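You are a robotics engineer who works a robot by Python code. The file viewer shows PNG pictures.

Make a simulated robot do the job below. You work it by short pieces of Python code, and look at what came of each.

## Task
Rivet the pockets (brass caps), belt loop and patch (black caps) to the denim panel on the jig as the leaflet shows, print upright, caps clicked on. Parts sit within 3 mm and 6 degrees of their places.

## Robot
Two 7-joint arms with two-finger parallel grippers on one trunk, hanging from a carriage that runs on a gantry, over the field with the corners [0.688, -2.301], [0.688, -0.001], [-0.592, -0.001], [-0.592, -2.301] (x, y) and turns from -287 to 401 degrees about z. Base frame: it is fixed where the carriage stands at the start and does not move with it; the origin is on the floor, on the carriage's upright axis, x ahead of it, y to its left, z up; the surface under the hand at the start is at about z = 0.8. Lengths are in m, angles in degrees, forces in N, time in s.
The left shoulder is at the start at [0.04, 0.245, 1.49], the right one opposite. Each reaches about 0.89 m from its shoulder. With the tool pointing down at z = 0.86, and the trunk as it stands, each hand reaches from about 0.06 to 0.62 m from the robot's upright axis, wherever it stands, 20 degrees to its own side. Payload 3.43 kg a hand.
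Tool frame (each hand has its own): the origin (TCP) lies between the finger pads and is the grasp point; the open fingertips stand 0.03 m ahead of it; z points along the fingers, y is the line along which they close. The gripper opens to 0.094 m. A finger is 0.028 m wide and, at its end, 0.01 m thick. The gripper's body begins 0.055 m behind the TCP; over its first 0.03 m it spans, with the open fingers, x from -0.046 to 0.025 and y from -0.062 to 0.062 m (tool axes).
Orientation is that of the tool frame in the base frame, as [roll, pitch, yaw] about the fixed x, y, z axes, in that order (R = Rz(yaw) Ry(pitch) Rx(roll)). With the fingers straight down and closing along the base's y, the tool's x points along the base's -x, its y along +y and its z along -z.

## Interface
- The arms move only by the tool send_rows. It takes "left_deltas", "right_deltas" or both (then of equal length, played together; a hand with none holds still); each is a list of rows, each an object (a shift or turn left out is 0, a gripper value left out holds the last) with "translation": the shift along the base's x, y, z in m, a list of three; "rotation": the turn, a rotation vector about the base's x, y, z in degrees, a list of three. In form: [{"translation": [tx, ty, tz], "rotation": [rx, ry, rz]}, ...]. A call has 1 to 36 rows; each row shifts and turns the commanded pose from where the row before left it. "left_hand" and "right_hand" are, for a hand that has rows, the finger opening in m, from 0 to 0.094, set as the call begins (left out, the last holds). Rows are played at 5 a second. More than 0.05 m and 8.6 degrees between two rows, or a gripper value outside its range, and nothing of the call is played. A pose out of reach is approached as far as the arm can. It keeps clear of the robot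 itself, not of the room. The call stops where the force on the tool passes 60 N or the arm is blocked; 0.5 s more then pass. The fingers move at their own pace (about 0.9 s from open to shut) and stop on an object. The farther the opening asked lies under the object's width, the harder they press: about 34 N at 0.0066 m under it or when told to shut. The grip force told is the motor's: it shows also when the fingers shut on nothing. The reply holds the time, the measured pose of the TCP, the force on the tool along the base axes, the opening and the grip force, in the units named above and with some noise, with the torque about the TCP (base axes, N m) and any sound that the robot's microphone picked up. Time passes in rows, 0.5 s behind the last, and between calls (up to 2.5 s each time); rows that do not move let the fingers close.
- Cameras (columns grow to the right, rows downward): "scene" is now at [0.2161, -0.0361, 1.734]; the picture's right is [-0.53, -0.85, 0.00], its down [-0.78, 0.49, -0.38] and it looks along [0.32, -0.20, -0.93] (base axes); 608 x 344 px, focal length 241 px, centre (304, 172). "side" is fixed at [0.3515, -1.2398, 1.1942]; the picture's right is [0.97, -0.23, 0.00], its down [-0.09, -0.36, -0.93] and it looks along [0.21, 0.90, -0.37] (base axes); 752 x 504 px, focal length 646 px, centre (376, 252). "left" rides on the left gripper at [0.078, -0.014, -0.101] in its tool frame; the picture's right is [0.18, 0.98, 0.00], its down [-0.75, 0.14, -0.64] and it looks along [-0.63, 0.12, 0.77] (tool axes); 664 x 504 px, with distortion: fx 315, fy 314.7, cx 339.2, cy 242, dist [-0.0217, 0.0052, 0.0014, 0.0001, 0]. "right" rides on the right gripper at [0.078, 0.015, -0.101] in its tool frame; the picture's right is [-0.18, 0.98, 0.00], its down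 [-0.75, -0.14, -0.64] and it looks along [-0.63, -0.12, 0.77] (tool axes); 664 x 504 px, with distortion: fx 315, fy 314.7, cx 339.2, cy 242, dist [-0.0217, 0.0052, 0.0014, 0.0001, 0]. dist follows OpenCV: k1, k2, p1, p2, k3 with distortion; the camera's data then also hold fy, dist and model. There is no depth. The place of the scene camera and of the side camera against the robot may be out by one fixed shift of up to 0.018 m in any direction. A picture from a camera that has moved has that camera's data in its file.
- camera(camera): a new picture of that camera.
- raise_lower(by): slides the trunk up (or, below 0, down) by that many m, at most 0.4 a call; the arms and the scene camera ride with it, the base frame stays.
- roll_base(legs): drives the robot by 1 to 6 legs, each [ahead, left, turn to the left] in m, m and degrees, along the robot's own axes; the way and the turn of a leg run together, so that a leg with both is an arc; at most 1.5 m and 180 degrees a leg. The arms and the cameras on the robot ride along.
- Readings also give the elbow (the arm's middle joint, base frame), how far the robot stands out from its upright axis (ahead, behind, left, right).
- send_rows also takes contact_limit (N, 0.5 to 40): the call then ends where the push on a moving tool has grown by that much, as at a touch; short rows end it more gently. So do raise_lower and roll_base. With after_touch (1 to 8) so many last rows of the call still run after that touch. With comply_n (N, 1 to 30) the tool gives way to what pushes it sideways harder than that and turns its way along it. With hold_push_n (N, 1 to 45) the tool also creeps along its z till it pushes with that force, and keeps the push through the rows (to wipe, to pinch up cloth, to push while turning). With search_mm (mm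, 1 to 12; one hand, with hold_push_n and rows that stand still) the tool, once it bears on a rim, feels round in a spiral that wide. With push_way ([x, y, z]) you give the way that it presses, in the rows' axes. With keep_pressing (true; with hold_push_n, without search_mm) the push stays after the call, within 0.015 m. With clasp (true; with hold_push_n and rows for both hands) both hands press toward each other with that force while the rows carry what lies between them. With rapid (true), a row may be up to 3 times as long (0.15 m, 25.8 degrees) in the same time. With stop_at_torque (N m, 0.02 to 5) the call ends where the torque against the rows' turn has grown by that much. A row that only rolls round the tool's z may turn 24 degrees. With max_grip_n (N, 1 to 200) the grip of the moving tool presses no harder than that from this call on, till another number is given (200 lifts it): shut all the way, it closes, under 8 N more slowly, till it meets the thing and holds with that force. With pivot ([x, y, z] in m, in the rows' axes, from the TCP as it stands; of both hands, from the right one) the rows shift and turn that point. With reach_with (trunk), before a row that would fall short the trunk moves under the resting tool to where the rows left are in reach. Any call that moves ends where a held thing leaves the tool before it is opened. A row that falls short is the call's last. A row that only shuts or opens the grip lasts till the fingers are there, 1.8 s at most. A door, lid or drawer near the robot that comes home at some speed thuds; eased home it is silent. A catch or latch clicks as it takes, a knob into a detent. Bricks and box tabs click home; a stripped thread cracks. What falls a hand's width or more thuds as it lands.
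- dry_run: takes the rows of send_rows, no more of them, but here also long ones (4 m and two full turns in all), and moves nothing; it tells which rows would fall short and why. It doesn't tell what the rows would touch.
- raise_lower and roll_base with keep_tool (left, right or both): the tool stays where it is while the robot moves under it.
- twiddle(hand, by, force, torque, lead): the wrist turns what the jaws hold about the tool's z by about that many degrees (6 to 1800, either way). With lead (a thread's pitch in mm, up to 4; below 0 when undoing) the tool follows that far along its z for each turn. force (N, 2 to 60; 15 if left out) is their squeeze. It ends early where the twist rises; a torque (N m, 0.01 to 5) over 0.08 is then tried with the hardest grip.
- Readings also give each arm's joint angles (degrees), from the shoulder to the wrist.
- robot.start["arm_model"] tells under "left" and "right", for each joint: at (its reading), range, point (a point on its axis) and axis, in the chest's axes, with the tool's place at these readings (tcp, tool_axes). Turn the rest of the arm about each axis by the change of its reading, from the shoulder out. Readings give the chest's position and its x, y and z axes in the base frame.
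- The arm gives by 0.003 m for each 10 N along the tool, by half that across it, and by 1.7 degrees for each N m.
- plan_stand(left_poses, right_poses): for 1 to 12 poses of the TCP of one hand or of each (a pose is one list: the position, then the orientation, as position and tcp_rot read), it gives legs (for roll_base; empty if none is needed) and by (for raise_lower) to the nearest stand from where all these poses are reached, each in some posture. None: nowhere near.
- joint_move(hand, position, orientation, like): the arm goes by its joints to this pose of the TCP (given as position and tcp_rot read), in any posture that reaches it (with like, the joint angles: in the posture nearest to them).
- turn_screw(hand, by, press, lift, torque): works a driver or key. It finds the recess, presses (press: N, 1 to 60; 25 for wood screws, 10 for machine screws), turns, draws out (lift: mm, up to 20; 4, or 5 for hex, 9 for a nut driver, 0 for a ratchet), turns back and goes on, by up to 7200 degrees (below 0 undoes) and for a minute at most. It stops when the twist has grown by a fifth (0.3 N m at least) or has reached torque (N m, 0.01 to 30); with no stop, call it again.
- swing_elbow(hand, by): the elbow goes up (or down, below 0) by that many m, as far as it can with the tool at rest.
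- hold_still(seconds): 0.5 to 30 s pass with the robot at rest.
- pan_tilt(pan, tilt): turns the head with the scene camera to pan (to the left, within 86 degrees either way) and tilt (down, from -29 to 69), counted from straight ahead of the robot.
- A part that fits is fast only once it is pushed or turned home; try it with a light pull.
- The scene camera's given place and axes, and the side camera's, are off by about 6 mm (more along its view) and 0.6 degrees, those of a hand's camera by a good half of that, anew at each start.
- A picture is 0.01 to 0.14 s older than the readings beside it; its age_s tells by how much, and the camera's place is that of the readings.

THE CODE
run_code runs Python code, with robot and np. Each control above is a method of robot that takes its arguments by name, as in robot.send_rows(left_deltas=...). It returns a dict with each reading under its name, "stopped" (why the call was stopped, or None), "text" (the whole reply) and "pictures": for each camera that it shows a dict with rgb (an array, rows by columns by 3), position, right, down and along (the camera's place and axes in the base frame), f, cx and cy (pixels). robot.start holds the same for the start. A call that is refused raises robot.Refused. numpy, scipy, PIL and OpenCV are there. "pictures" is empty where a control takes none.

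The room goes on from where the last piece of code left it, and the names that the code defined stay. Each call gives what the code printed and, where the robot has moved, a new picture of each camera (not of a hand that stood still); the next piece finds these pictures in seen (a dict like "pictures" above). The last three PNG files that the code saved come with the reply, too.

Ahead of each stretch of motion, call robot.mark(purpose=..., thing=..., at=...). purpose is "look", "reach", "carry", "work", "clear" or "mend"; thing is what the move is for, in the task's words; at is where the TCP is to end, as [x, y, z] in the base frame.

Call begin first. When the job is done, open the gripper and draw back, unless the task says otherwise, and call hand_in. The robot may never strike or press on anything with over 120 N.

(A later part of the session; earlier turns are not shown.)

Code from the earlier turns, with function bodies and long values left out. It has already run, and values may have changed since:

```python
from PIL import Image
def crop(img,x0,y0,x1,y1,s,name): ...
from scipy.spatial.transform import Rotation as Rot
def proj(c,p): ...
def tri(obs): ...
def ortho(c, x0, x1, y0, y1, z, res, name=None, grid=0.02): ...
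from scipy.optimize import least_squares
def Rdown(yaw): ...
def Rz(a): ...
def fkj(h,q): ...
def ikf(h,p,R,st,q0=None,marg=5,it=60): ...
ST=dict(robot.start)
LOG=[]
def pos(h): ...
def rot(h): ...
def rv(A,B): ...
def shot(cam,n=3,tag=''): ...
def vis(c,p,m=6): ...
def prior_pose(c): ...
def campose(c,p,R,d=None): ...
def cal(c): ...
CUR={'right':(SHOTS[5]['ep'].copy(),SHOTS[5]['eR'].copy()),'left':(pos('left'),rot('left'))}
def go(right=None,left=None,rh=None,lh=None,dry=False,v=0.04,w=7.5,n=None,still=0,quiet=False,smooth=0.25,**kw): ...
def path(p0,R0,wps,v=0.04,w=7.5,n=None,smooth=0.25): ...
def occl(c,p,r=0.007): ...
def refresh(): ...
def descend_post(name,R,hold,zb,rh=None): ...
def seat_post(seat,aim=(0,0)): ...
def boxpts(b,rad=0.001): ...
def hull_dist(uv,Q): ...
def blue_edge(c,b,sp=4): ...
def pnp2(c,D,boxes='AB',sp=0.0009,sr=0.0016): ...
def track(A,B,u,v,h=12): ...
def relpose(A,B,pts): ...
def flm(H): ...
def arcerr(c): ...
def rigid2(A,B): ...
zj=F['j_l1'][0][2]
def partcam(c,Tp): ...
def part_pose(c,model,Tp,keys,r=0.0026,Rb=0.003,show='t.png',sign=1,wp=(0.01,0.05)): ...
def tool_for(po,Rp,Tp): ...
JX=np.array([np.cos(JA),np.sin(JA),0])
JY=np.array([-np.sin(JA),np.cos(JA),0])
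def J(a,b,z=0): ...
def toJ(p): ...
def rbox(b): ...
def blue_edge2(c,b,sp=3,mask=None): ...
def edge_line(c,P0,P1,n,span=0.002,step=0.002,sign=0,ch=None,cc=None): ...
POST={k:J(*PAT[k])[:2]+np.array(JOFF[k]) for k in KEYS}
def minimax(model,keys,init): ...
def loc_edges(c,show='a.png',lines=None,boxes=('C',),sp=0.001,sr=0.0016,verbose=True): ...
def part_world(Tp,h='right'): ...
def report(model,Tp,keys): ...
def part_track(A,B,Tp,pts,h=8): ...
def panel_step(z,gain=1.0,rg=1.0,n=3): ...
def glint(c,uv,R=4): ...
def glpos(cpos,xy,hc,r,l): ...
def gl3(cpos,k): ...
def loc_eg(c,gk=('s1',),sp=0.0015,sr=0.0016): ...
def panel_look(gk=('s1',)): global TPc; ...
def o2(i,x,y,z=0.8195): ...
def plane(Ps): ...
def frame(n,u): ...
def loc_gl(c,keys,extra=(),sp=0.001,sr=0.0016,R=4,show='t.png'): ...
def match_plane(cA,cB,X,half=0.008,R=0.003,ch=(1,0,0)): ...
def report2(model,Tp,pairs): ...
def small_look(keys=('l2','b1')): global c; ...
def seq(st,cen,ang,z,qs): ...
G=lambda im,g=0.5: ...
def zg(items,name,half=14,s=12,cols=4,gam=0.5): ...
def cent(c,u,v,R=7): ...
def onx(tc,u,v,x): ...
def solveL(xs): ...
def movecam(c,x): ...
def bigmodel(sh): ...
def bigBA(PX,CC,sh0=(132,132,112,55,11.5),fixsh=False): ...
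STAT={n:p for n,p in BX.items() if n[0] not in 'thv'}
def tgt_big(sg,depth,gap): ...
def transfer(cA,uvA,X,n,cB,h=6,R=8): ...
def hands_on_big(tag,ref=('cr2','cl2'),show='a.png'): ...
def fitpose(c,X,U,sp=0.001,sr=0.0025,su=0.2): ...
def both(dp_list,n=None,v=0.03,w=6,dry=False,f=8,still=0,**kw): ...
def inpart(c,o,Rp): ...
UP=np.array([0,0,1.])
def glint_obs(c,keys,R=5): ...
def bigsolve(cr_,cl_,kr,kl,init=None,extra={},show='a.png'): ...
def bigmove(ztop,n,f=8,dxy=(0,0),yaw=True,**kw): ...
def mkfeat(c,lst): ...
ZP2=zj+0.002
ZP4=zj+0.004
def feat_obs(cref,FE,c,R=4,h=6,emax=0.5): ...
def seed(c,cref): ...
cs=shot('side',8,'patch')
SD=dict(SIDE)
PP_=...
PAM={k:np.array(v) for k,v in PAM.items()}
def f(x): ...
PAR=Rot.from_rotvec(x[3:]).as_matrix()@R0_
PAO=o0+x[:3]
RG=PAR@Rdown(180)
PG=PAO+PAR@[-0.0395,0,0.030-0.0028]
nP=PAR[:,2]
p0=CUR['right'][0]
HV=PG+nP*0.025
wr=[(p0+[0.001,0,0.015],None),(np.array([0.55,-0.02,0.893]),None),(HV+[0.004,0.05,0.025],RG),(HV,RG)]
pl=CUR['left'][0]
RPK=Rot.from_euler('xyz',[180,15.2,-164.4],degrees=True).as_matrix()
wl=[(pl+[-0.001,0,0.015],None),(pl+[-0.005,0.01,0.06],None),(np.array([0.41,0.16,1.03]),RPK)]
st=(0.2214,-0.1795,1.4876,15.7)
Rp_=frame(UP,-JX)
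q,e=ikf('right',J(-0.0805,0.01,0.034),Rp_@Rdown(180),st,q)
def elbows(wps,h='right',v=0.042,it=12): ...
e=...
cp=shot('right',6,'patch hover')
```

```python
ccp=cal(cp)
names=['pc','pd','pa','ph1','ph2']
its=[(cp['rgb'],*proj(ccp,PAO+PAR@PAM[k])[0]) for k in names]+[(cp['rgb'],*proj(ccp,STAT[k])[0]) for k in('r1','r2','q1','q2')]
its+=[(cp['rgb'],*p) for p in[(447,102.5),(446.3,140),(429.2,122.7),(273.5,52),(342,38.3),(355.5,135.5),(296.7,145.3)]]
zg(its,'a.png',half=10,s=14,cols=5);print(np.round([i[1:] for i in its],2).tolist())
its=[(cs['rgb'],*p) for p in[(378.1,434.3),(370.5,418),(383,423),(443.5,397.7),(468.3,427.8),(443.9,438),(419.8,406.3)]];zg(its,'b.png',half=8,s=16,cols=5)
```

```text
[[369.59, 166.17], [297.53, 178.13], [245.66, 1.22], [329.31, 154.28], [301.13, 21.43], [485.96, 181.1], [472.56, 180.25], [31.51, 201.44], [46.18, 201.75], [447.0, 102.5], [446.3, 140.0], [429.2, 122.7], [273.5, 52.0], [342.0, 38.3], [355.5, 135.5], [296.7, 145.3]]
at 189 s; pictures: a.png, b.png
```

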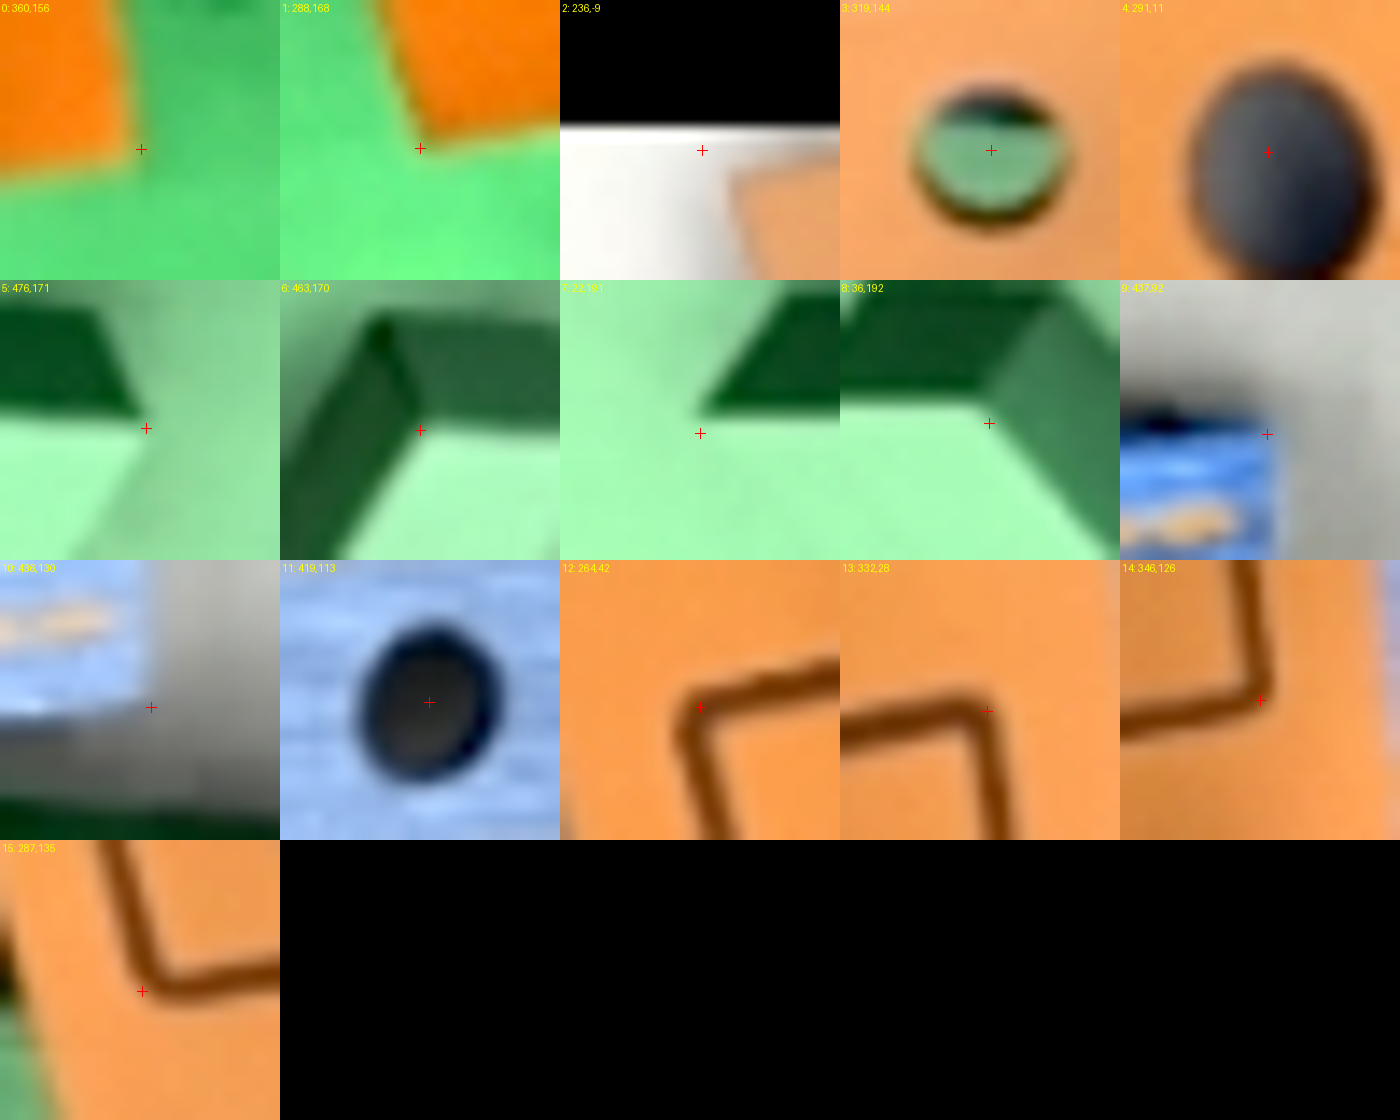

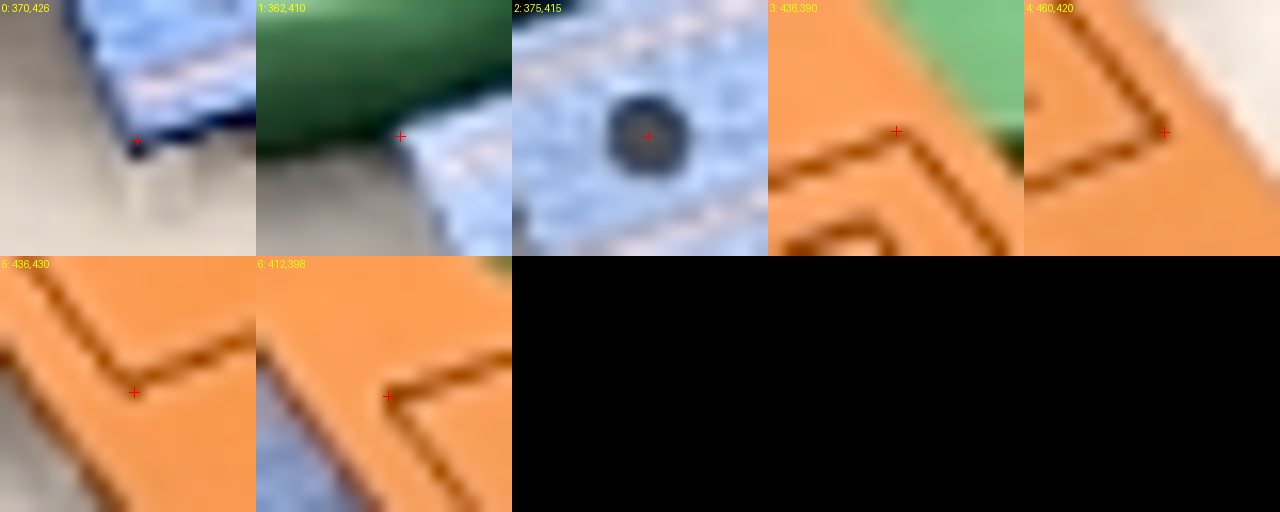

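```python
UR={'pc':(369.5,167.5),'pd':(297.9,178.5),'pa':(247.45,3.2),'ph1':(329.4,155.15),'ph2':(302.3,23.3),'fa':(272.2,52.15),'fb':(341.8,37.7),'fc':(355.8,135.55),'fd':(297.6,145.6),
    'r1':(486.2,180.6),'r2':(472.7,180.05),'q1':(31.15,200.3),'q2':(45.75,200.4),'la':(447.85,102.1),'lb':(445.8,140.2),'lh':(429.2,122.85)}
US=dict(PP_);US.update({'fd':(443.75,397.95),'fa':(468.25,427.85),'fb':(443.8,437.75),'fc':(419.7,406.4),'la':(378.1,434.3),'lb':(370.1,417.45),'lh':(383,423)})
p0,R0=prior_pose(cp)
def pmodel(sh):
    L,W,fx,fy=sh;return {k:np.array(v) for k,v in {'pc':[-L,-W,0],'pd':[-L,W,0],'pa':[L,W,0],'pb':[L,-W,0],'ph1':[-0.028,0,0],'ph2':[0.028,0,0],'fc':[-fx,-fy,0],'fd':[-fx,fy,0],'fa':[fx,fy,0],'fb':[fx,-fy,0]}.items()}
L0={'la':np.array([0.459,-0.761,0.803]),'lb':np.array([0.456,-0.743,0.808]),'lh':np.array([0.466,-0.75,0.807])}
def un(x):
    x=x*1e-3;ps=(p0+x[:3],Rot.from_rotvec(x[3:6]).as_matrix()@R0);o=PAO+x[6:9];Rp=Rot.from_rotvec(x[9:12]).as_matrix()@PAR;sh=np.array([0.038,0.019,0.021,0.015])+x[12:16]
    X={k:o+Rp@p for k,p in pmodel(sh).items()};X.update({k:STAT[k] for k in('r1','r2','q1','q2')});X.update({k:L0[k]+x[16+3*i:19+3*i] for i,k in enumerate(L0)});return ps,o,Rp,sh,X
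def f(x):
    ps,o,Rp,sh,X=un(x);k=campose(cp,*ps)
    return np.concatenate([(proj(k,X[n])[0]-uv)/0.25 for n,uv in UR.items()]+[(proj(SD,X[n])[0]-uv)/0.3 for n,uv in US.items()]+[x[:3]/1.2,x[3:6]/2.5,[(X[n][2]-0.8018)/0.0004 for n in('pa','pb')]])
s=least_squares(f,np.zeros(25)+0.01,method='lm');ps,PAO,PAR,PSH,X=un(s.x);cp['ep'],cp['eR']=ps;CUR['right']=ps;PAM=pmodel(PSH)
print(np.round(s.x[:6],2),'shape',np.round(PSH*1e3,2),'cost',s.cost);print(np.round(s.fun*0.27,1).tolist())
print({n:np.round(p,4).tolist() for n,p in X.items()});print('tip in patch',np.round(PAR.T@(ps[0]+ps[1]@[0,0,0.03]-PAO)*1e3,2),np.round(rv(PAR@Rdown(180),ps[1]),2))
LX={k:X[k] for k in L0}
# the loop: axis from its end, through the hole, and its edges
lw=LX['lb']-LX['la'];print('loop width',np.linalg.norm(lw),'hole from end mid',LX['lh']-(LX['la']+LX['lb'])/2)
for a,b in(((364.5,109.7),(412.3,404.6)),((367,147),(423,419))):pass
print([np.round(tri([(cal(cp),*a),(SD,*b)])[0],4) for a,b in(((372,110),(420.5,419.3)),)])
ortho(cal(cp),0.40,0.57,-0.81,-0.70,0.811,0.00015,'a.png',0.01);
```

```text
[ 0.61 -0.08  0.22  2.72  1.55  4.49] shape [38.04 18.97 20.51 14.51] cost 19.765199102915403
[-0.2, -0.5, -0.0, -0.1, -0.1, -0.2, 0.1, -0.2, -0.2, 0.1, 0.3, -0.0, -0.1, 0.1, 0.2, 0.1, 0.0, 0.0, -0.1, 0.5, 0.1, 0.2, -0.0, 0.0, 0.2, 0.3, -0.1, -0.1, 0.0, 0.0, -0.0, -0.0, -0.3, -0.5, 0.1, -0.0, -0.1, 0.0, 0.0, -0.2, 0.1, -0.1, -0.0, -0.4, 0.2, -0.4, -0.0, -0.1, -0.5, -0.2, -0.1, -0.1, -0.2, -0.2, 0.0, 0.0, -0.0, -0.0, 0.1, -0.0, 0.0, 0.3, 0.2, 0.5, -0.4, -0.4]
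{'pc': [0.4956, -0.729, 0.82], 'pd': [0.5319, -0.7179, 0.8199], 'pa': [0.5532, -0.7885, 0.8011], 'pb': [0.5169, -0.7995, 0.8013], 'ph1': [0.5165, -0.7328, 0.8175], 'ph2': [0.5323, -0.7847, 0.8037], 'fc': [0.5048, -0.7439, 0.8157], 'fd': [0.5325, -0.7355, 0.8156], 'fa': [0.544, -0.7736, 0.8055], 'fb': [0.5163, -0.782, 0.8056], 'r1': [0.4215, -0.7174, 0.811], 'r2': [0.4297, -0.7171, 0.8108], 'q1': [0.6874, -0.6803, 0.8109], 'q2': [0.6792, -0.6806, 0.8109], 'la': [0.4599, -0.7577, 0.8014], 'lb': [0.4562, -0.7413, 0.8091], 'lh': [0.4671, -0.7483, 0.8059]}
tip in patch [-38.7   -1.03  24.52] [-0.12 -0.2   0.36]
loop width 0.018569712152507686 hole from end mid [0.00911416 0.0011771  0.00070499]
[array([ 0.5003, -0.7574,  0.8123])]
at 189 s; pictures: a.png
```

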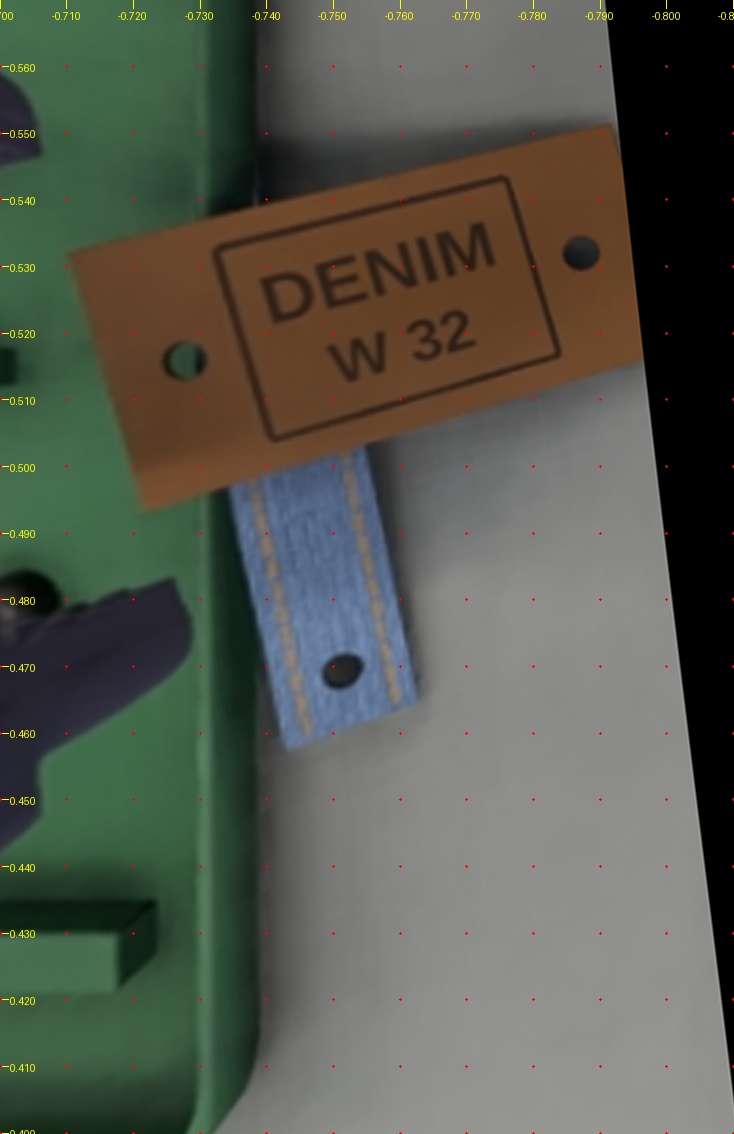

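```python
PREF=inpart(cal(cp),PAO,PAR)
RG=PAR@Rdown(180);nP=PAR[:,2];PG=PAO+PAR@[-0.0385,0,0.030-0.0026]
r=go(right=[(PG+nP*0.01,None),(PG,None)],v=0.008,rh=0.045)
PPT=[np.array(p)*1e-3 for p in([-20.5,-14.5,0],[-20.5,14.5,0],[20.5,14.5,0],[20.5,-14.5,0],[-13,5,0],[0,5,0],[12,5,0],[-8,-6,0],[8,-6,0])]
def held_pose(c,REFC,PTS,Tp,R=4,h=6,sp=(3,40),show=None):
    """pose of a flat part in the tool frame, from its top-face features"""
    for it in range(2):
        pc=partcam(c,Tp);D=[]
        for p in PTS:
            if not vis(pc,p,h+2):continue
            q,e=transfer(REFC,proj(REFC,p)[0],p,UP,pc,h=h,R=R if it==0 else 1)
            if e<0.5:D.append((p,q,e))
        T0=Tp;X=np.array([d[0] for d in D]);U=np.array([d[1] for d in D])
        un=lambda x:(T0[0]+x[:3]*1e-3,Rot.from_rotvec(x[3:]*1e-3).as_matrix()@T0[1])
        s=least_squares(lambda x:np.r_[(proj(partcam(c,un(x)),X)-U).ravel()/0.1,x[:3]/sp[0],x[3:]/sp[1]],np.zeros(6)+0.01,loss='soft_l1',f_scale=2);Tp=un(s.x)
    sd=np.sqrt(np.diag(np.linalg.inv(s.jac.T@s.jac)))
    print('part in tool',np.round(Tp[0]*1e3,2),'n',len(D),'rms',np.round(np.std(s.fun[:-6])*0.1,2),'sd',np.round(sd[:3],2),np.round(np.degrees(sd[3:]*1e-3),2),'tip in part',np.round(Tp[1].T@([0,0,0.03]-Tp[0])*1e3,2),'rot',np.round(rv(Rdown(180).T,Tp[1]),2))
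    if show:zg([(c['rgb'],*d[1]) for d in D],show,half=9,s=9,cols=9)
    return Tp
cp2=shot('right',6,'patch at');seed(cp2,cp);TPa=(cp2['eR'].T@(PAO-cp2['ep']),cp2['eR'].T@PAR)
TPa=held_pose(cp2,PREF,PPT,TPa,R=5,sp=(2,5))
```

```text
right t 190.8 p [0.5143, -0.7273, 0.8452] rot [-180.0, 14.0, -72.9] F [0.4, 0.2, 0.4] w 0.0452 g 0.0 q [22.7, 74.8, -103.0, 66.2, -10.1, 23.4, 0.6]
   read-cmd [-1.3  2.2 -1.4] [-0.1  -0.06 -0.14] elbow [0.4527, -0.6993, 1.3756]
part in tool [40.62 -0.54 25.75] n 9 rms 0.05 sd [0.03 0.02 0.1 ] [0.19 0.17 0.04] tip in part [-40.61  -0.82  -4.34] rot [-0.07 -0.13  0.4 ]
at 191 s; pictures: scene, right, side
```

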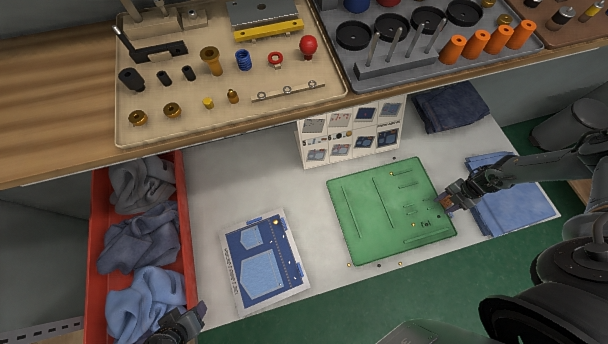

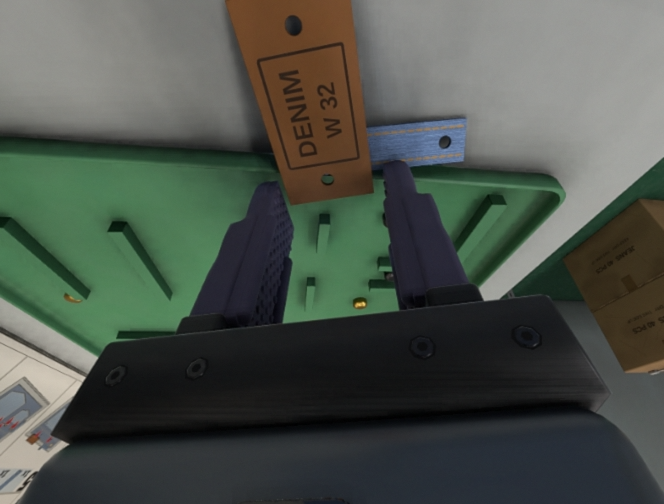

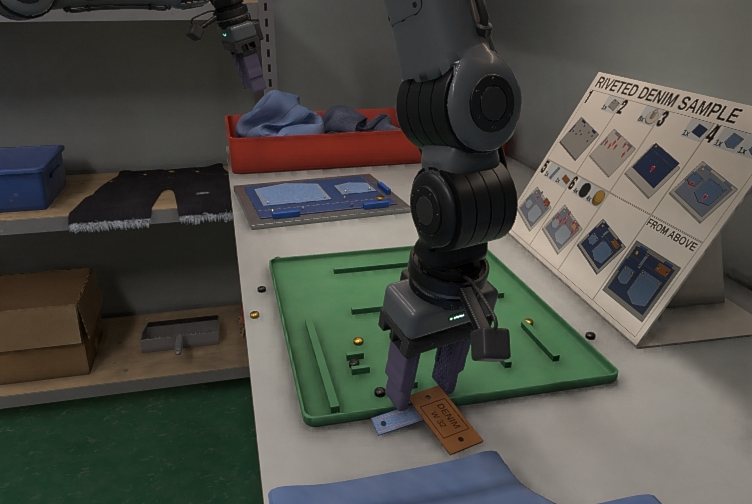

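```python
CUR['right']=(PAO-PAR@TPa[1].T@TPa[0],PAR@TPa[1].T)
r=go(right=[(CUR['right'][0]+PAR@[0.002,0.0005,0.0008],None)],n=2,still=3,rh=0.0,max_grip_n=8)
cp3=shot('right',6,'patch gripped');TPa=held_pose(cp3,PREF,PPT,(TPa[0]+[-0.002,0,0.0008],TPa[1]),R=5)
```

```text
right t 191.8 p [0.5152, -0.7294, 0.8457] rot [-179.9, 14.2, -72.9] F [0.0, 1.5, 1.4] w 0.0376 g 9.8 q [22.6, 74.6, -102.9, 65.3, -10.1, 24.3, 0.4]
   read-cmd [ 0.  -0.2 -0.1] [ 0.07 -0.09 -0.18] elbow [0.4517, -0.7008, 1.3749]
part in tool [38.31  0.54 26.26] n 9 rms 0.05 sd [0.03 0.02 0.12] [0.25 0.2  0.05] tip in part [-3.834e+01 -1.000e-02 -3.530e+00] rot [0.52 0.32 0.77]
at 192 s; pictures: scene, right, side
```

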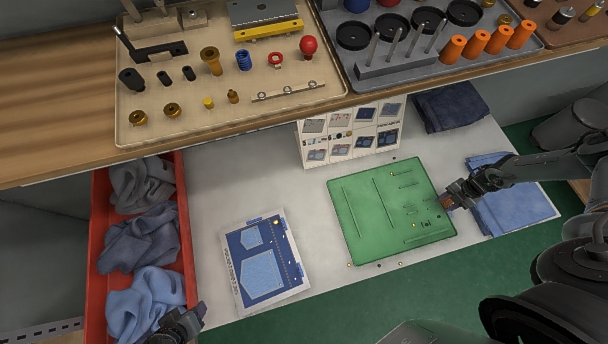

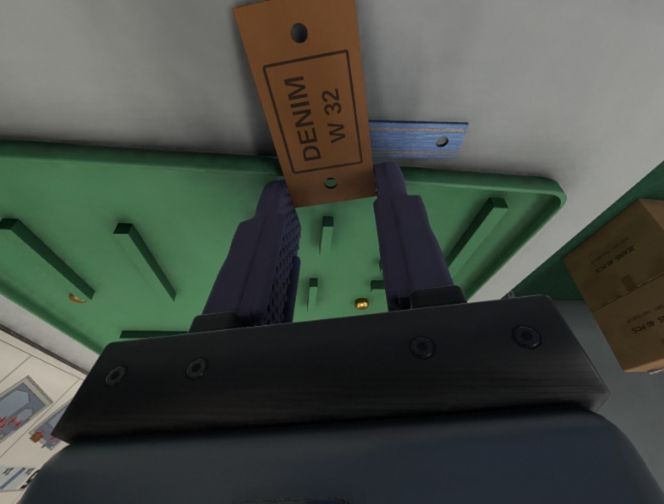

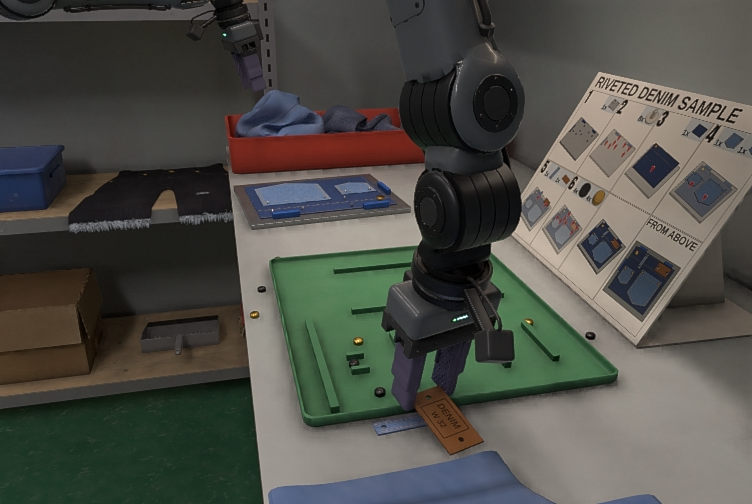

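```python
cs=shot('side',8,'patch gripped');crop(cs['rgb'],360,375,500,465,10,'a.png');crop(G(cp3['rgb'],0.6),270,90,500,220,6,'b.png')
```

```text
at 192 s; pictures: a.png, b.png
```

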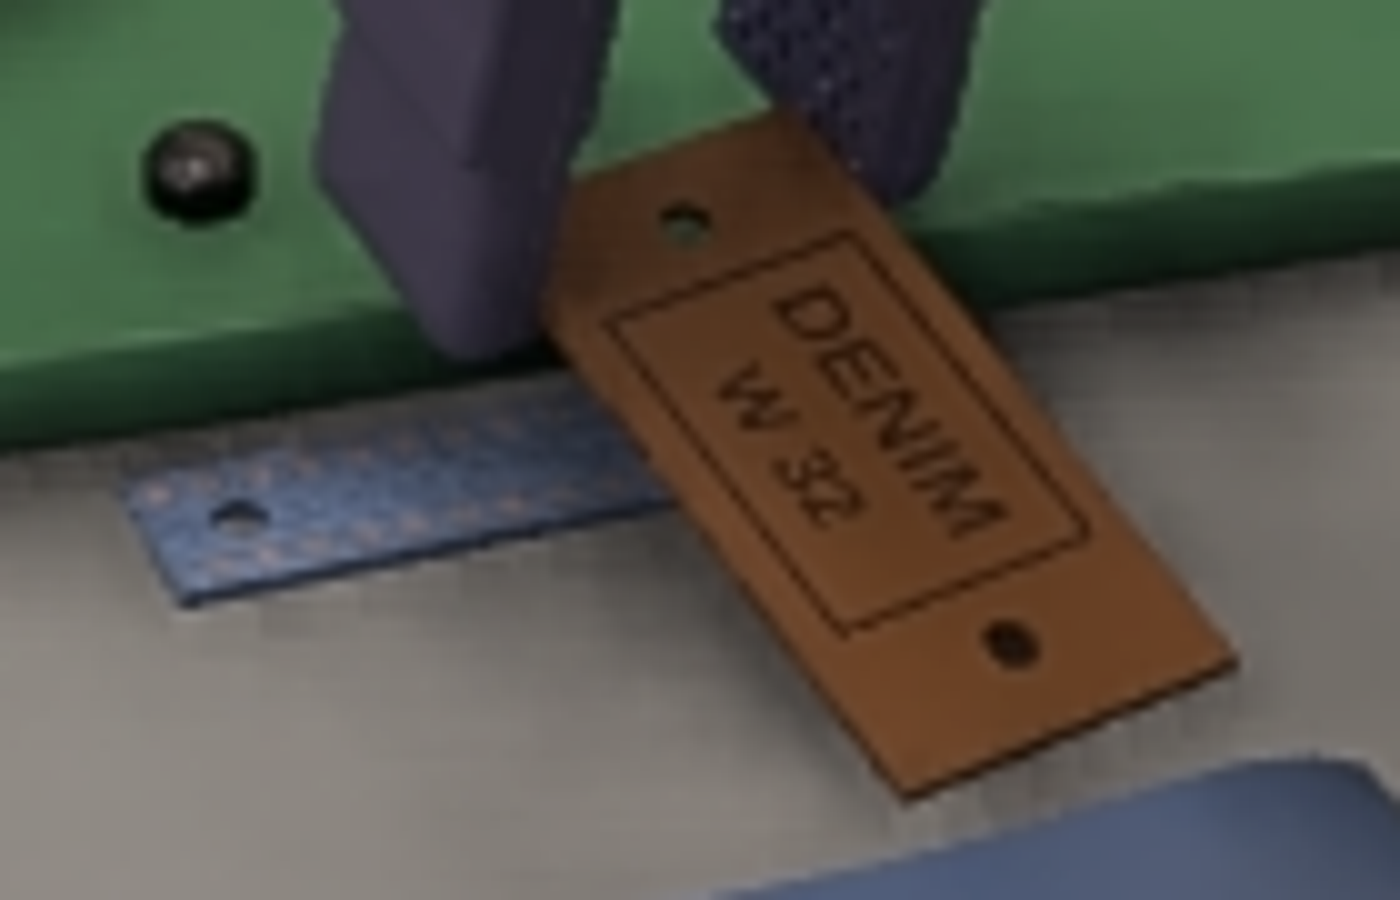

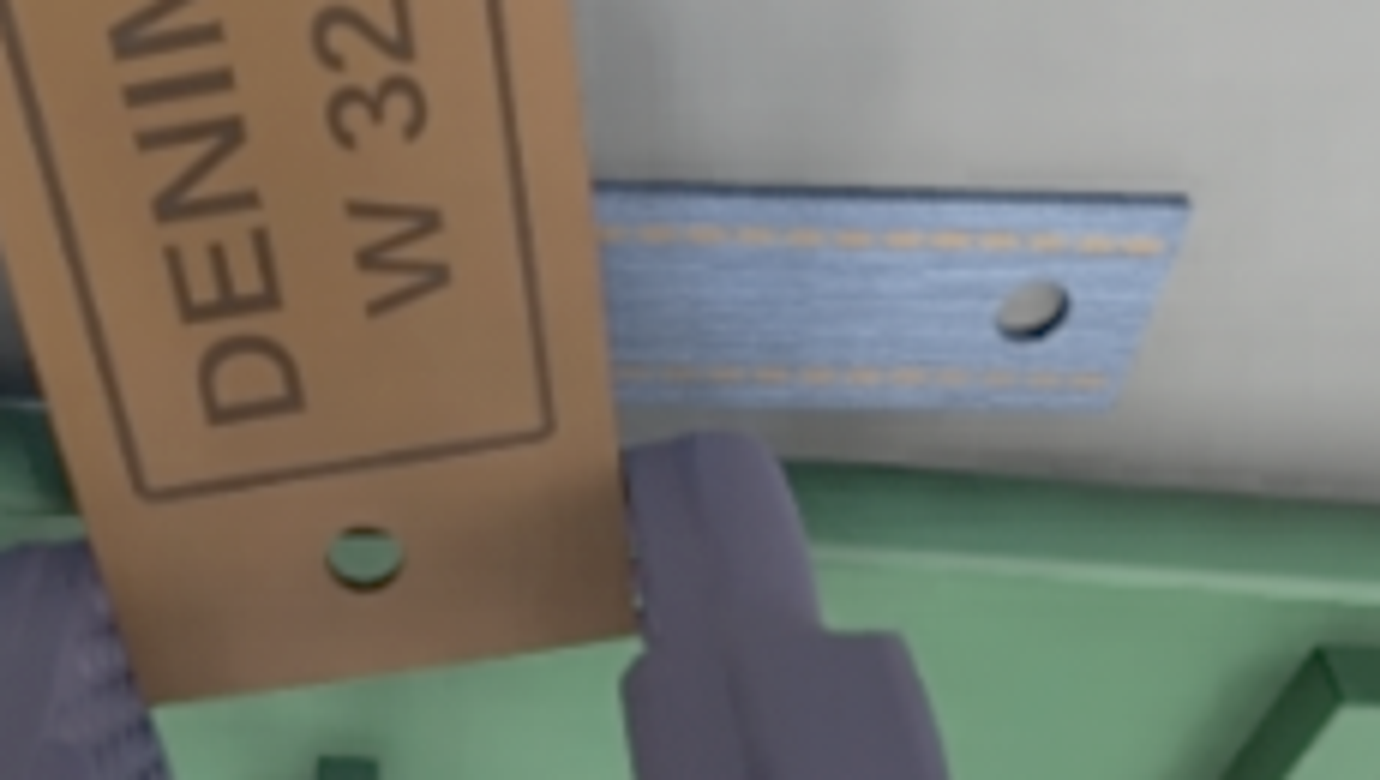

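```python
pm=(POST['p1']+POST['p2'])/2;ux=np.r_[POST['p2']-POST['p1'],0];RPJ=frame(UP,ux);print(np.linalg.norm(ux),RPJ[:,0],JX)
def patch_tool(z,off=(0,0,0)): return tool_for(np.r_[pm,zj+z]+np.array(off),RPJ,TPa)
T1,R1=patch_tool(0.036,-JY*0.030);T0,_=patch_tool(0.007)
p0,R0=CUR['right']
Rlev=Rot.from_rotvec(rv(R0,Rz(106.9-5)@R1),degrees=True).as_matrix()@R0
w=[(p0+nP*0.012,None),(p0+[0,0.004,0.045],Rot.from_rotvec(0.6*rv(R0,Rlev),degrees=True).as_matrix()@R0),(T1+[0.002,-0.04,0.02],R1),(T1,R1)]
go(right=w,v=0.03,w=6,dry=True);elbows(w,v=0.03)
robot.mark(purpose='carry',thing='patch',at=[float(x) for x in T0])
r=go(right=w,v=0.03,w=6)
cp4=shot('right',6,'patch on way');TPa=held_pose(cp4,PREF,PPT,TPa,R=5)
Image.fromarray(cp4['rgb']).resize((1328,1008),Image.BICUBIC).save('a.png')
```

```text
0.05577523908851661 [-0.99604172 -0.088887    0.        ] [0.99622506 0.086808   0.        ]
26 every row is in reach
max elbow x [ 0.485 -0.587  1.248  0.   ] end [ 0.449 -0.44   1.172  0.   ] [ 16.  16. -62.  86. -64. -66. 133.]
right t 197.6 p [0.4893, -0.1322, 0.8744] rot [179.6, 0.2, -174.0] F [0.3, -0.3, 0.3] w 0.0376 g 9.4 q [29.0, 17.3, -78.9, 85.3, -65.9, -54.9, 148.9]
   read-cmd [1.1 0.7 0.5] [-0.13  0.11  0.13] elbow [0.5085, -0.4286, 1.2017]
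part in tool [38.42  0.36 27.33] n 7 rms 0.05 sd [0.04 0.02 0.14] [0.56 0.3  0.08] tip in part [-38.33   0.07  -3.78] rot [-0.28 -1.66  0.45]
at 198 s; pictures: scene, right, side, a.png
```

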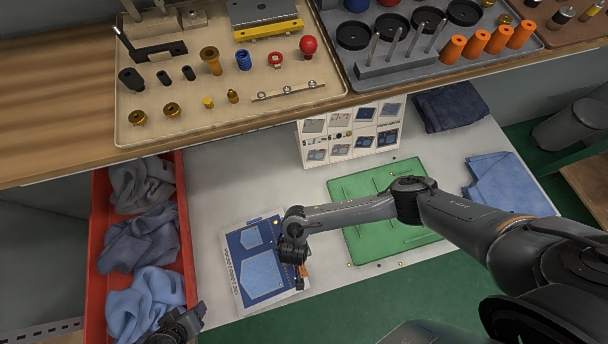

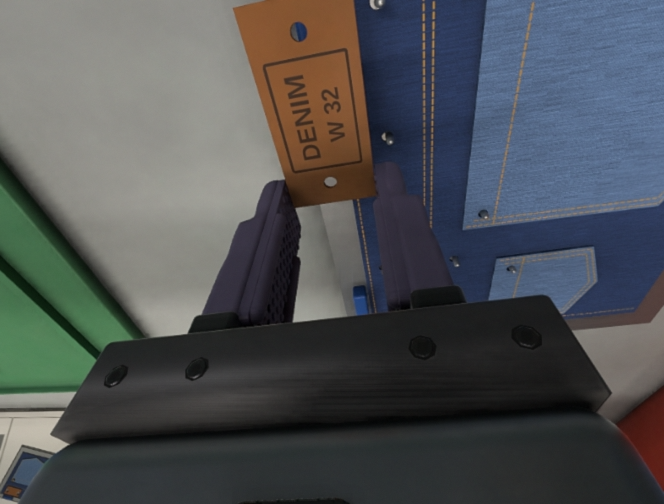

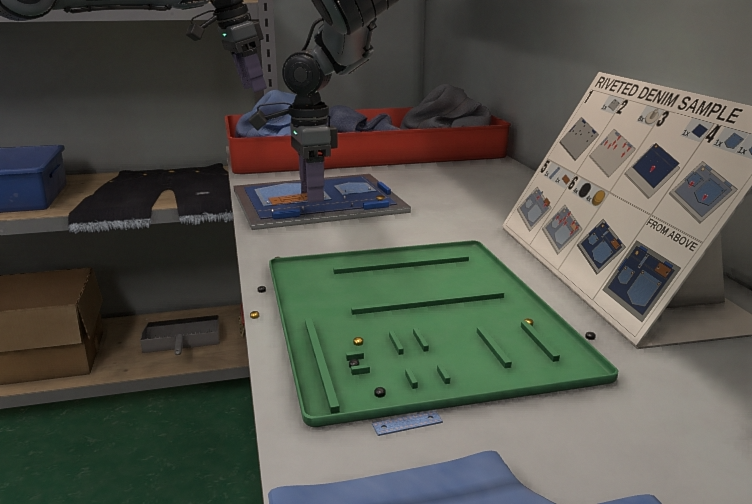

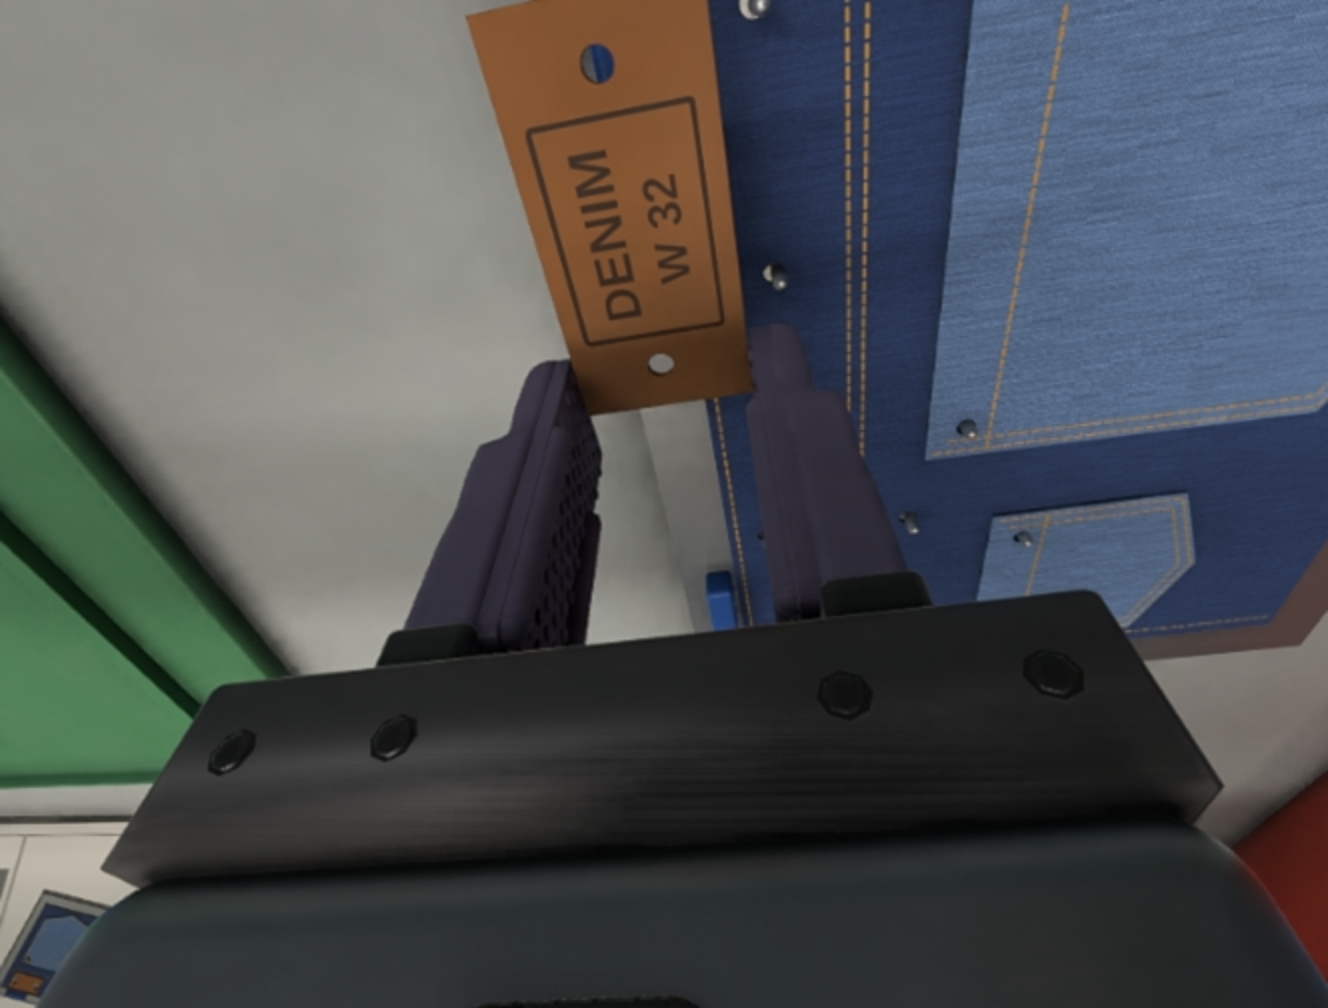

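```python
cp5=shot('right',6,'patch on way2');TPb=held_pose(cp5,PREF,PPT,TPa,R=2,sp=(0.3,40))
print(track(cp4,cp5,298,32,h=14),track(cp3,cp5,310,120,h=14),track(cp3,cp5,290,58,h=10),track(cp3,cp5,325,163,h=10))
loc_gl(cp5,['p1','b1','l2','s2'],show='a.png')
cc=cal(cp5);uv=proj(cc,gl3(cc['position'],'p2'))[0];zg([(cp5['rgb'],uv[0],12,[uv])],'b.png',half=12,s=20)
```

```text
part in tool [38.42  0.36 27.33] n 7 rms 0.05 sd [0.04 0.02 0.13] [0.55 0.3  0.08] tip in part [-38.33   0.08  -3.79] rot [-0.29 -1.67  0.45]
(array([0.00490768, 0.00154416]), np.float64(0.03238005855001281)) (array([-0.2829187 , -1.12334446]), np.float64(0.1107656034377743)) (array([-5.74689823,  0.01108183]), np.float64(0.1092316491631646)) (array([-0.26456644, -0.64461989]), np.float64(0.5149084571466508))
gl [ 0.13 -0.32  0.08 -0.18  0.18  0.64] sd [0.24 0.16 0.38] {'p1': [-0.0, 0.01], 'b1': [-0.06, 0.19], 'l2': [-0.23, 0.12], 's2': [0.29, -0.33]}
at 198 s; pictures: a.png, b.png
```

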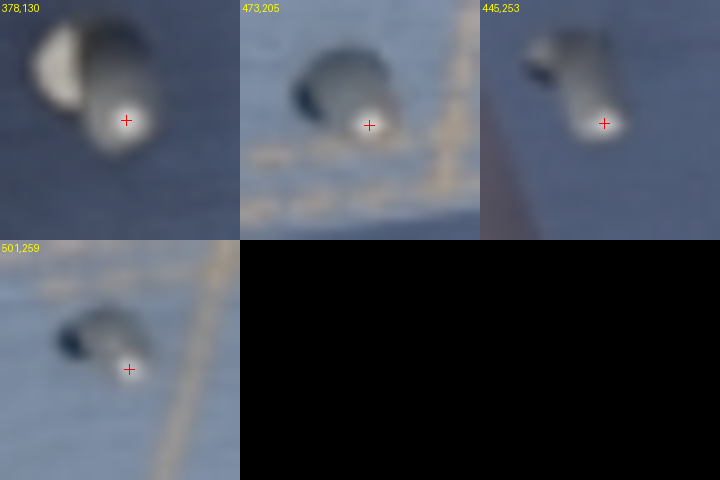

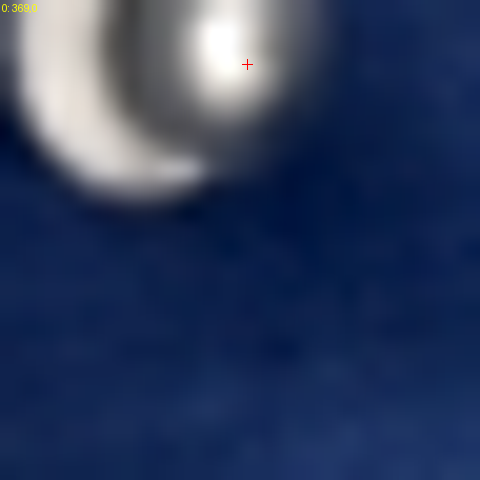

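```python
TPa=TPb
loc_gl(cp5,['p1','b1','l2','s2'],extra=[(gl3(cal(cp5)['position'],'p2'),np.array([379.8,1.9]))],show=None)
cc=cal(cp5);print(proj(cc,gl3(cc['position'],'p2'))[0])
def rep(Tp,M,pairs):
    return report2(M,Tp,pairs)
PPAIR=[('ph1','p1'),('ph2','p2')]
e,z,ye=report2(PAM,TPa,PPAIR)
def place_step(Tp,M,pairs,ztop,n=None,yaw=True,bias=(0,0),via=None,v=0.012,**kw):
    t,Rp=part_world(Tp);a=(Rp@(M[pairs[1][0]]-M[pairs[0][0]]))[:2];b=POST[pairs[1][1]]-POST[pairs[0][1]];ye=np.degrees(np.arctan2(b[0]*a[1]-b[1]*a[0],a@b))
    Rm=Rz(-ye) if yaw else np.eye(3);p0,R0=CUR['right'];hm=p0+Rm@(t+Rp@(M[pairs[0][0]]+M[pairs[1][0]])/2-p0)
    T=p0+np.r_[(POST[pairs[0][1]]+POST[pairs[1][1]])/2+bias,zj+ztop]-hm;print('move',np.round((T-p0)*1e3,2),round(-ye,2) if yaw else 0)
    return go(right=([(T+via,Rm@R0)] if via is not None else [])+[(T,Rm@R0)],n=n,v=v,**kw)
r=place_step(TPa,PAM,PPAIR,0.0165,via=np.array([0,-0.002,0.010]),v=0.014)
cp6=shot('right',6,'patch hover jig');seed(cp6,cp5)
FP5=mkfeat(cp5,[(495,217,ZP4),(589,251,ZP4),(522,260,ZP4),(517,120,ZP4),(428,100,ZP2),(520,60,ZP4),(590,281,ZP4)])
ex=feat_obs(cp5,FP5,cp6,R=3);print(len(ex))
loc_gl(cp6,['b1','l2','s2'],extra=ex,show='a.png');print([np.round(proj(cal(cp6),X)[0]-uv,1).tolist() for X,uv in ex])
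TPb=held_pose(cp6,PREF,PPT,TPa,R=2,sp=(0.3,20));e,z,ye=report2(PAM,TPb,PPAIR)
```

```text
gl [ 0.38 -0.02 -0.38  0.04 -0.06 -0.65] sd [0.1  0.1  0.23] {'p1': [-0.53, -0.16], 'b1': [-0.1, 0.13], 'l2': [-0.28, 0.2], 's2': [0.43, -0.3]}
[379.97921052   1.94645942]
ph1 hole-post [  4.48 -29.16] top z 36.1
ph2 hole-post [  4.32 -29.59] top z 34.3
yaw err 0.42 normal [-0.0312 -0.0136  0.9994]
move [ -4.37  29.1  -18.72] -0.42
right t 199.2 p [0.4847, -0.1024, 0.8563] rot [179.7, 0.1, -174.6] F [-0.2, 0.5, -0.3] w 0.0376 g 9.6 q [29.1, 12.0, -80.2, 77.8, -61.1, -54.5, 145.2]
   read-cmd [-1.   0.5  1. ] [-0.01  0.09 -0.16] elbow [0.4995, -0.3975, 1.1935]
4
gl [ 0.75  0.03  0.41 -6.22 -2.65  2.52] sd [0.1  0.1  0.25] {'b1': [-0.12, -0.5], 'l2': [2.53, 3.36], 's2': [0.1, -0.83]}
[[-0.5, -0.0], [-0.4, -0.3], [-0.2, -0.2], [0.0, -0.2]]
part in tool [38.42  0.36 27.34] n 7 rms 0.05 sd [0.03 0.02 0.13] [0.51 0.29 0.08] tip in part [-38.33   0.08  -3.79] rot [-0.26 -1.69  0.45]
ph1 hole-post [0.31 0.42] top z 19.0
ph2 hole-post [0.12 0.34] top z 17.1
yaw err 0.07 normal [-0.033  -0.0068  0.9994]
at 199 s; pictures: scene, right, side, a.png
```

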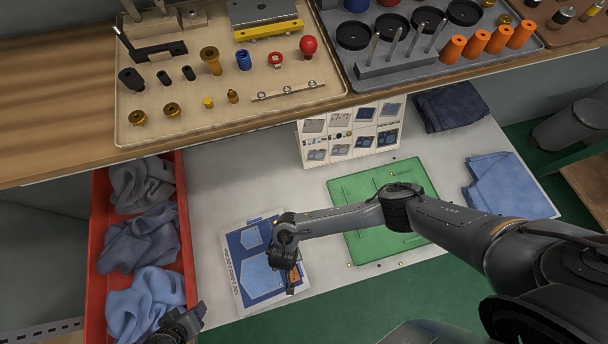

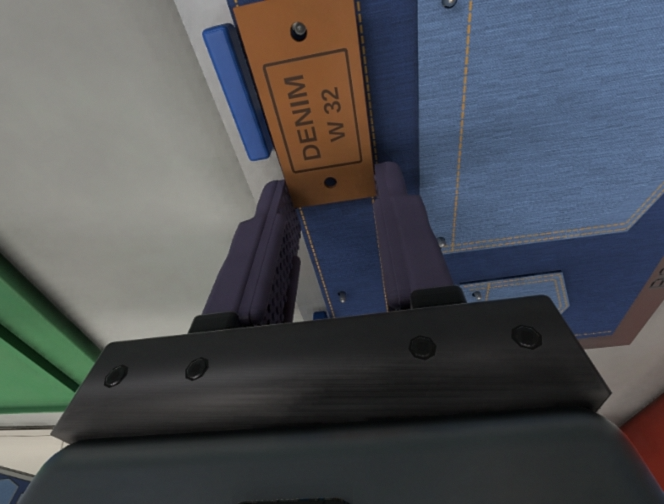

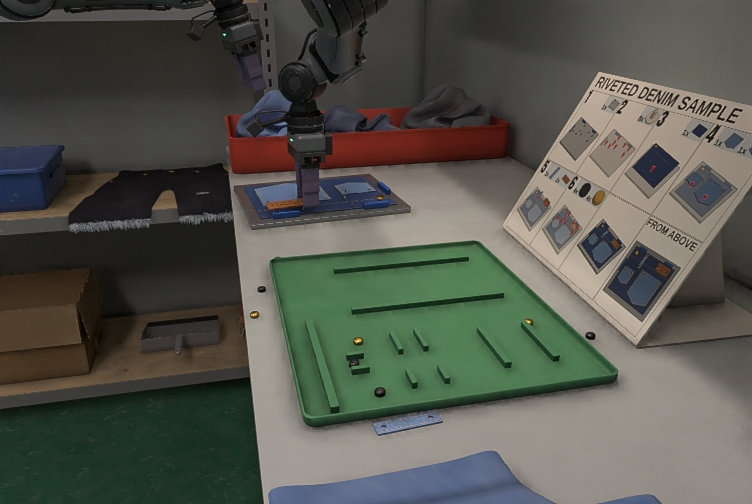

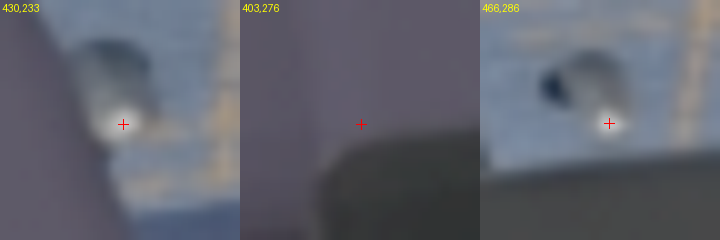

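```python
seed(cp6,cp5)
loc_gl(cp6,['b1','s2','l1','p2'],extra=ex,show='a.png');print([np.round(proj(cal(cp6),X)[0]-uv,1).tolist() for X,uv in ex])
e,z,ye=report2(PAM,TPb,PPAIR)
```

```text
gl [ 0.85 -0.17 -0.53  0.67  0.12  0.63] sd [0.07 0.07 0.16] {'b1': [0.23, 0.15], 's2': [0.63, -0.27], 'l1': [-0.66, -0.41], 'p2': [0.06, 0.18]}
[[-0.0, -0.0], [0.0, 0.1], [-0.1, 0.1], [-0.0, -0.1]]
ph1 hole-post [0.33 0.43] top z 18.1
ph2 hole-post [0.13 0.47] top z 16.3
yaw err -0.05 normal [-0.0303 -0.0137  0.9994]
at 199 s; pictures: a.png
```

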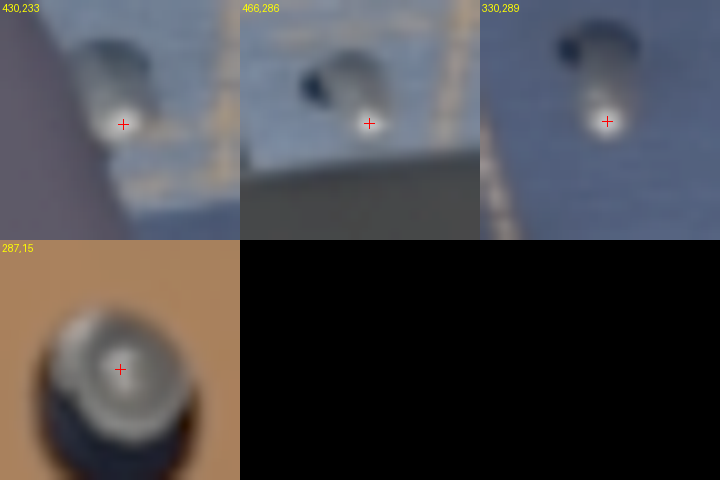

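```python
TPa=TPb
r=place_step(TPa,PAM,PPAIR,0.0072,yaw=False,n=6,contact_limit=4)
cp7=shot('right',6,'patch down');seed(cp7,cp6)
ex=feat_obs(cp5,FP5,cp7,R=3);print(len(ex))
loc_gl(cp7,['b1','p2','p1'],extra=ex,show='a.png');print([np.round(proj(cal(cp7),X)[0]-uv,1).tolist() for X,uv in ex])
TPb=held_pose(cp7,PREF,PPT,TPa,R=2,sp=(0.3,20));e,z,ye=report2(PAM,TPb,PPAIR);print('tip',(CUR['right'][0][2]-0.03-zj)*1e3)
```

```text
move [ -0.23  -0.45 -10.02] 0
right t 200.5 p [0.4843, -0.1044, 0.8452] rot [179.7, 0.1, -174.6] F [0.3, 0.4, 0.4] w 0.0376 g 9.1 q [28.9, 11.9, -81.5, 76.1, -57.9, -53.6, 143.0]
   read-cmd [-1.5 -1.4 -0.8] [-0.06  0.   -0.11] elbow [0.5027, -0.3973, 1.1951]
3
gl [ 0.71  0.44 -0.78 -0.73 -2.24  1.91] sd [0.07 0.06 0.16] {'b1': [-0.13, 0.27], 'p2': [0.35, 0.6], 'p1': [0.12, 0.78]}
[[-0.1, 0.3], [-0.0, -0.3], [-0.1, -0.6]]
part in tool [38.42  0.36 27.34] n 7 rms 0.05 sd [0.03 0.02 0.13] [0.51 0.29 0.08] tip in part [-38.33   0.09  -3.81] rot [-0.28 -1.72  0.44]
ph1 hole-post [-0.75 -0.75] top z 6.6
ph2 hole-post [-0.94 -0.79] top z 4.7
yaw err 0.03 normal [-0.0323 -0.012   0.9994]
tip 3.1220689605753194
at 201 s; pictures: scene, right, side, a.png
```

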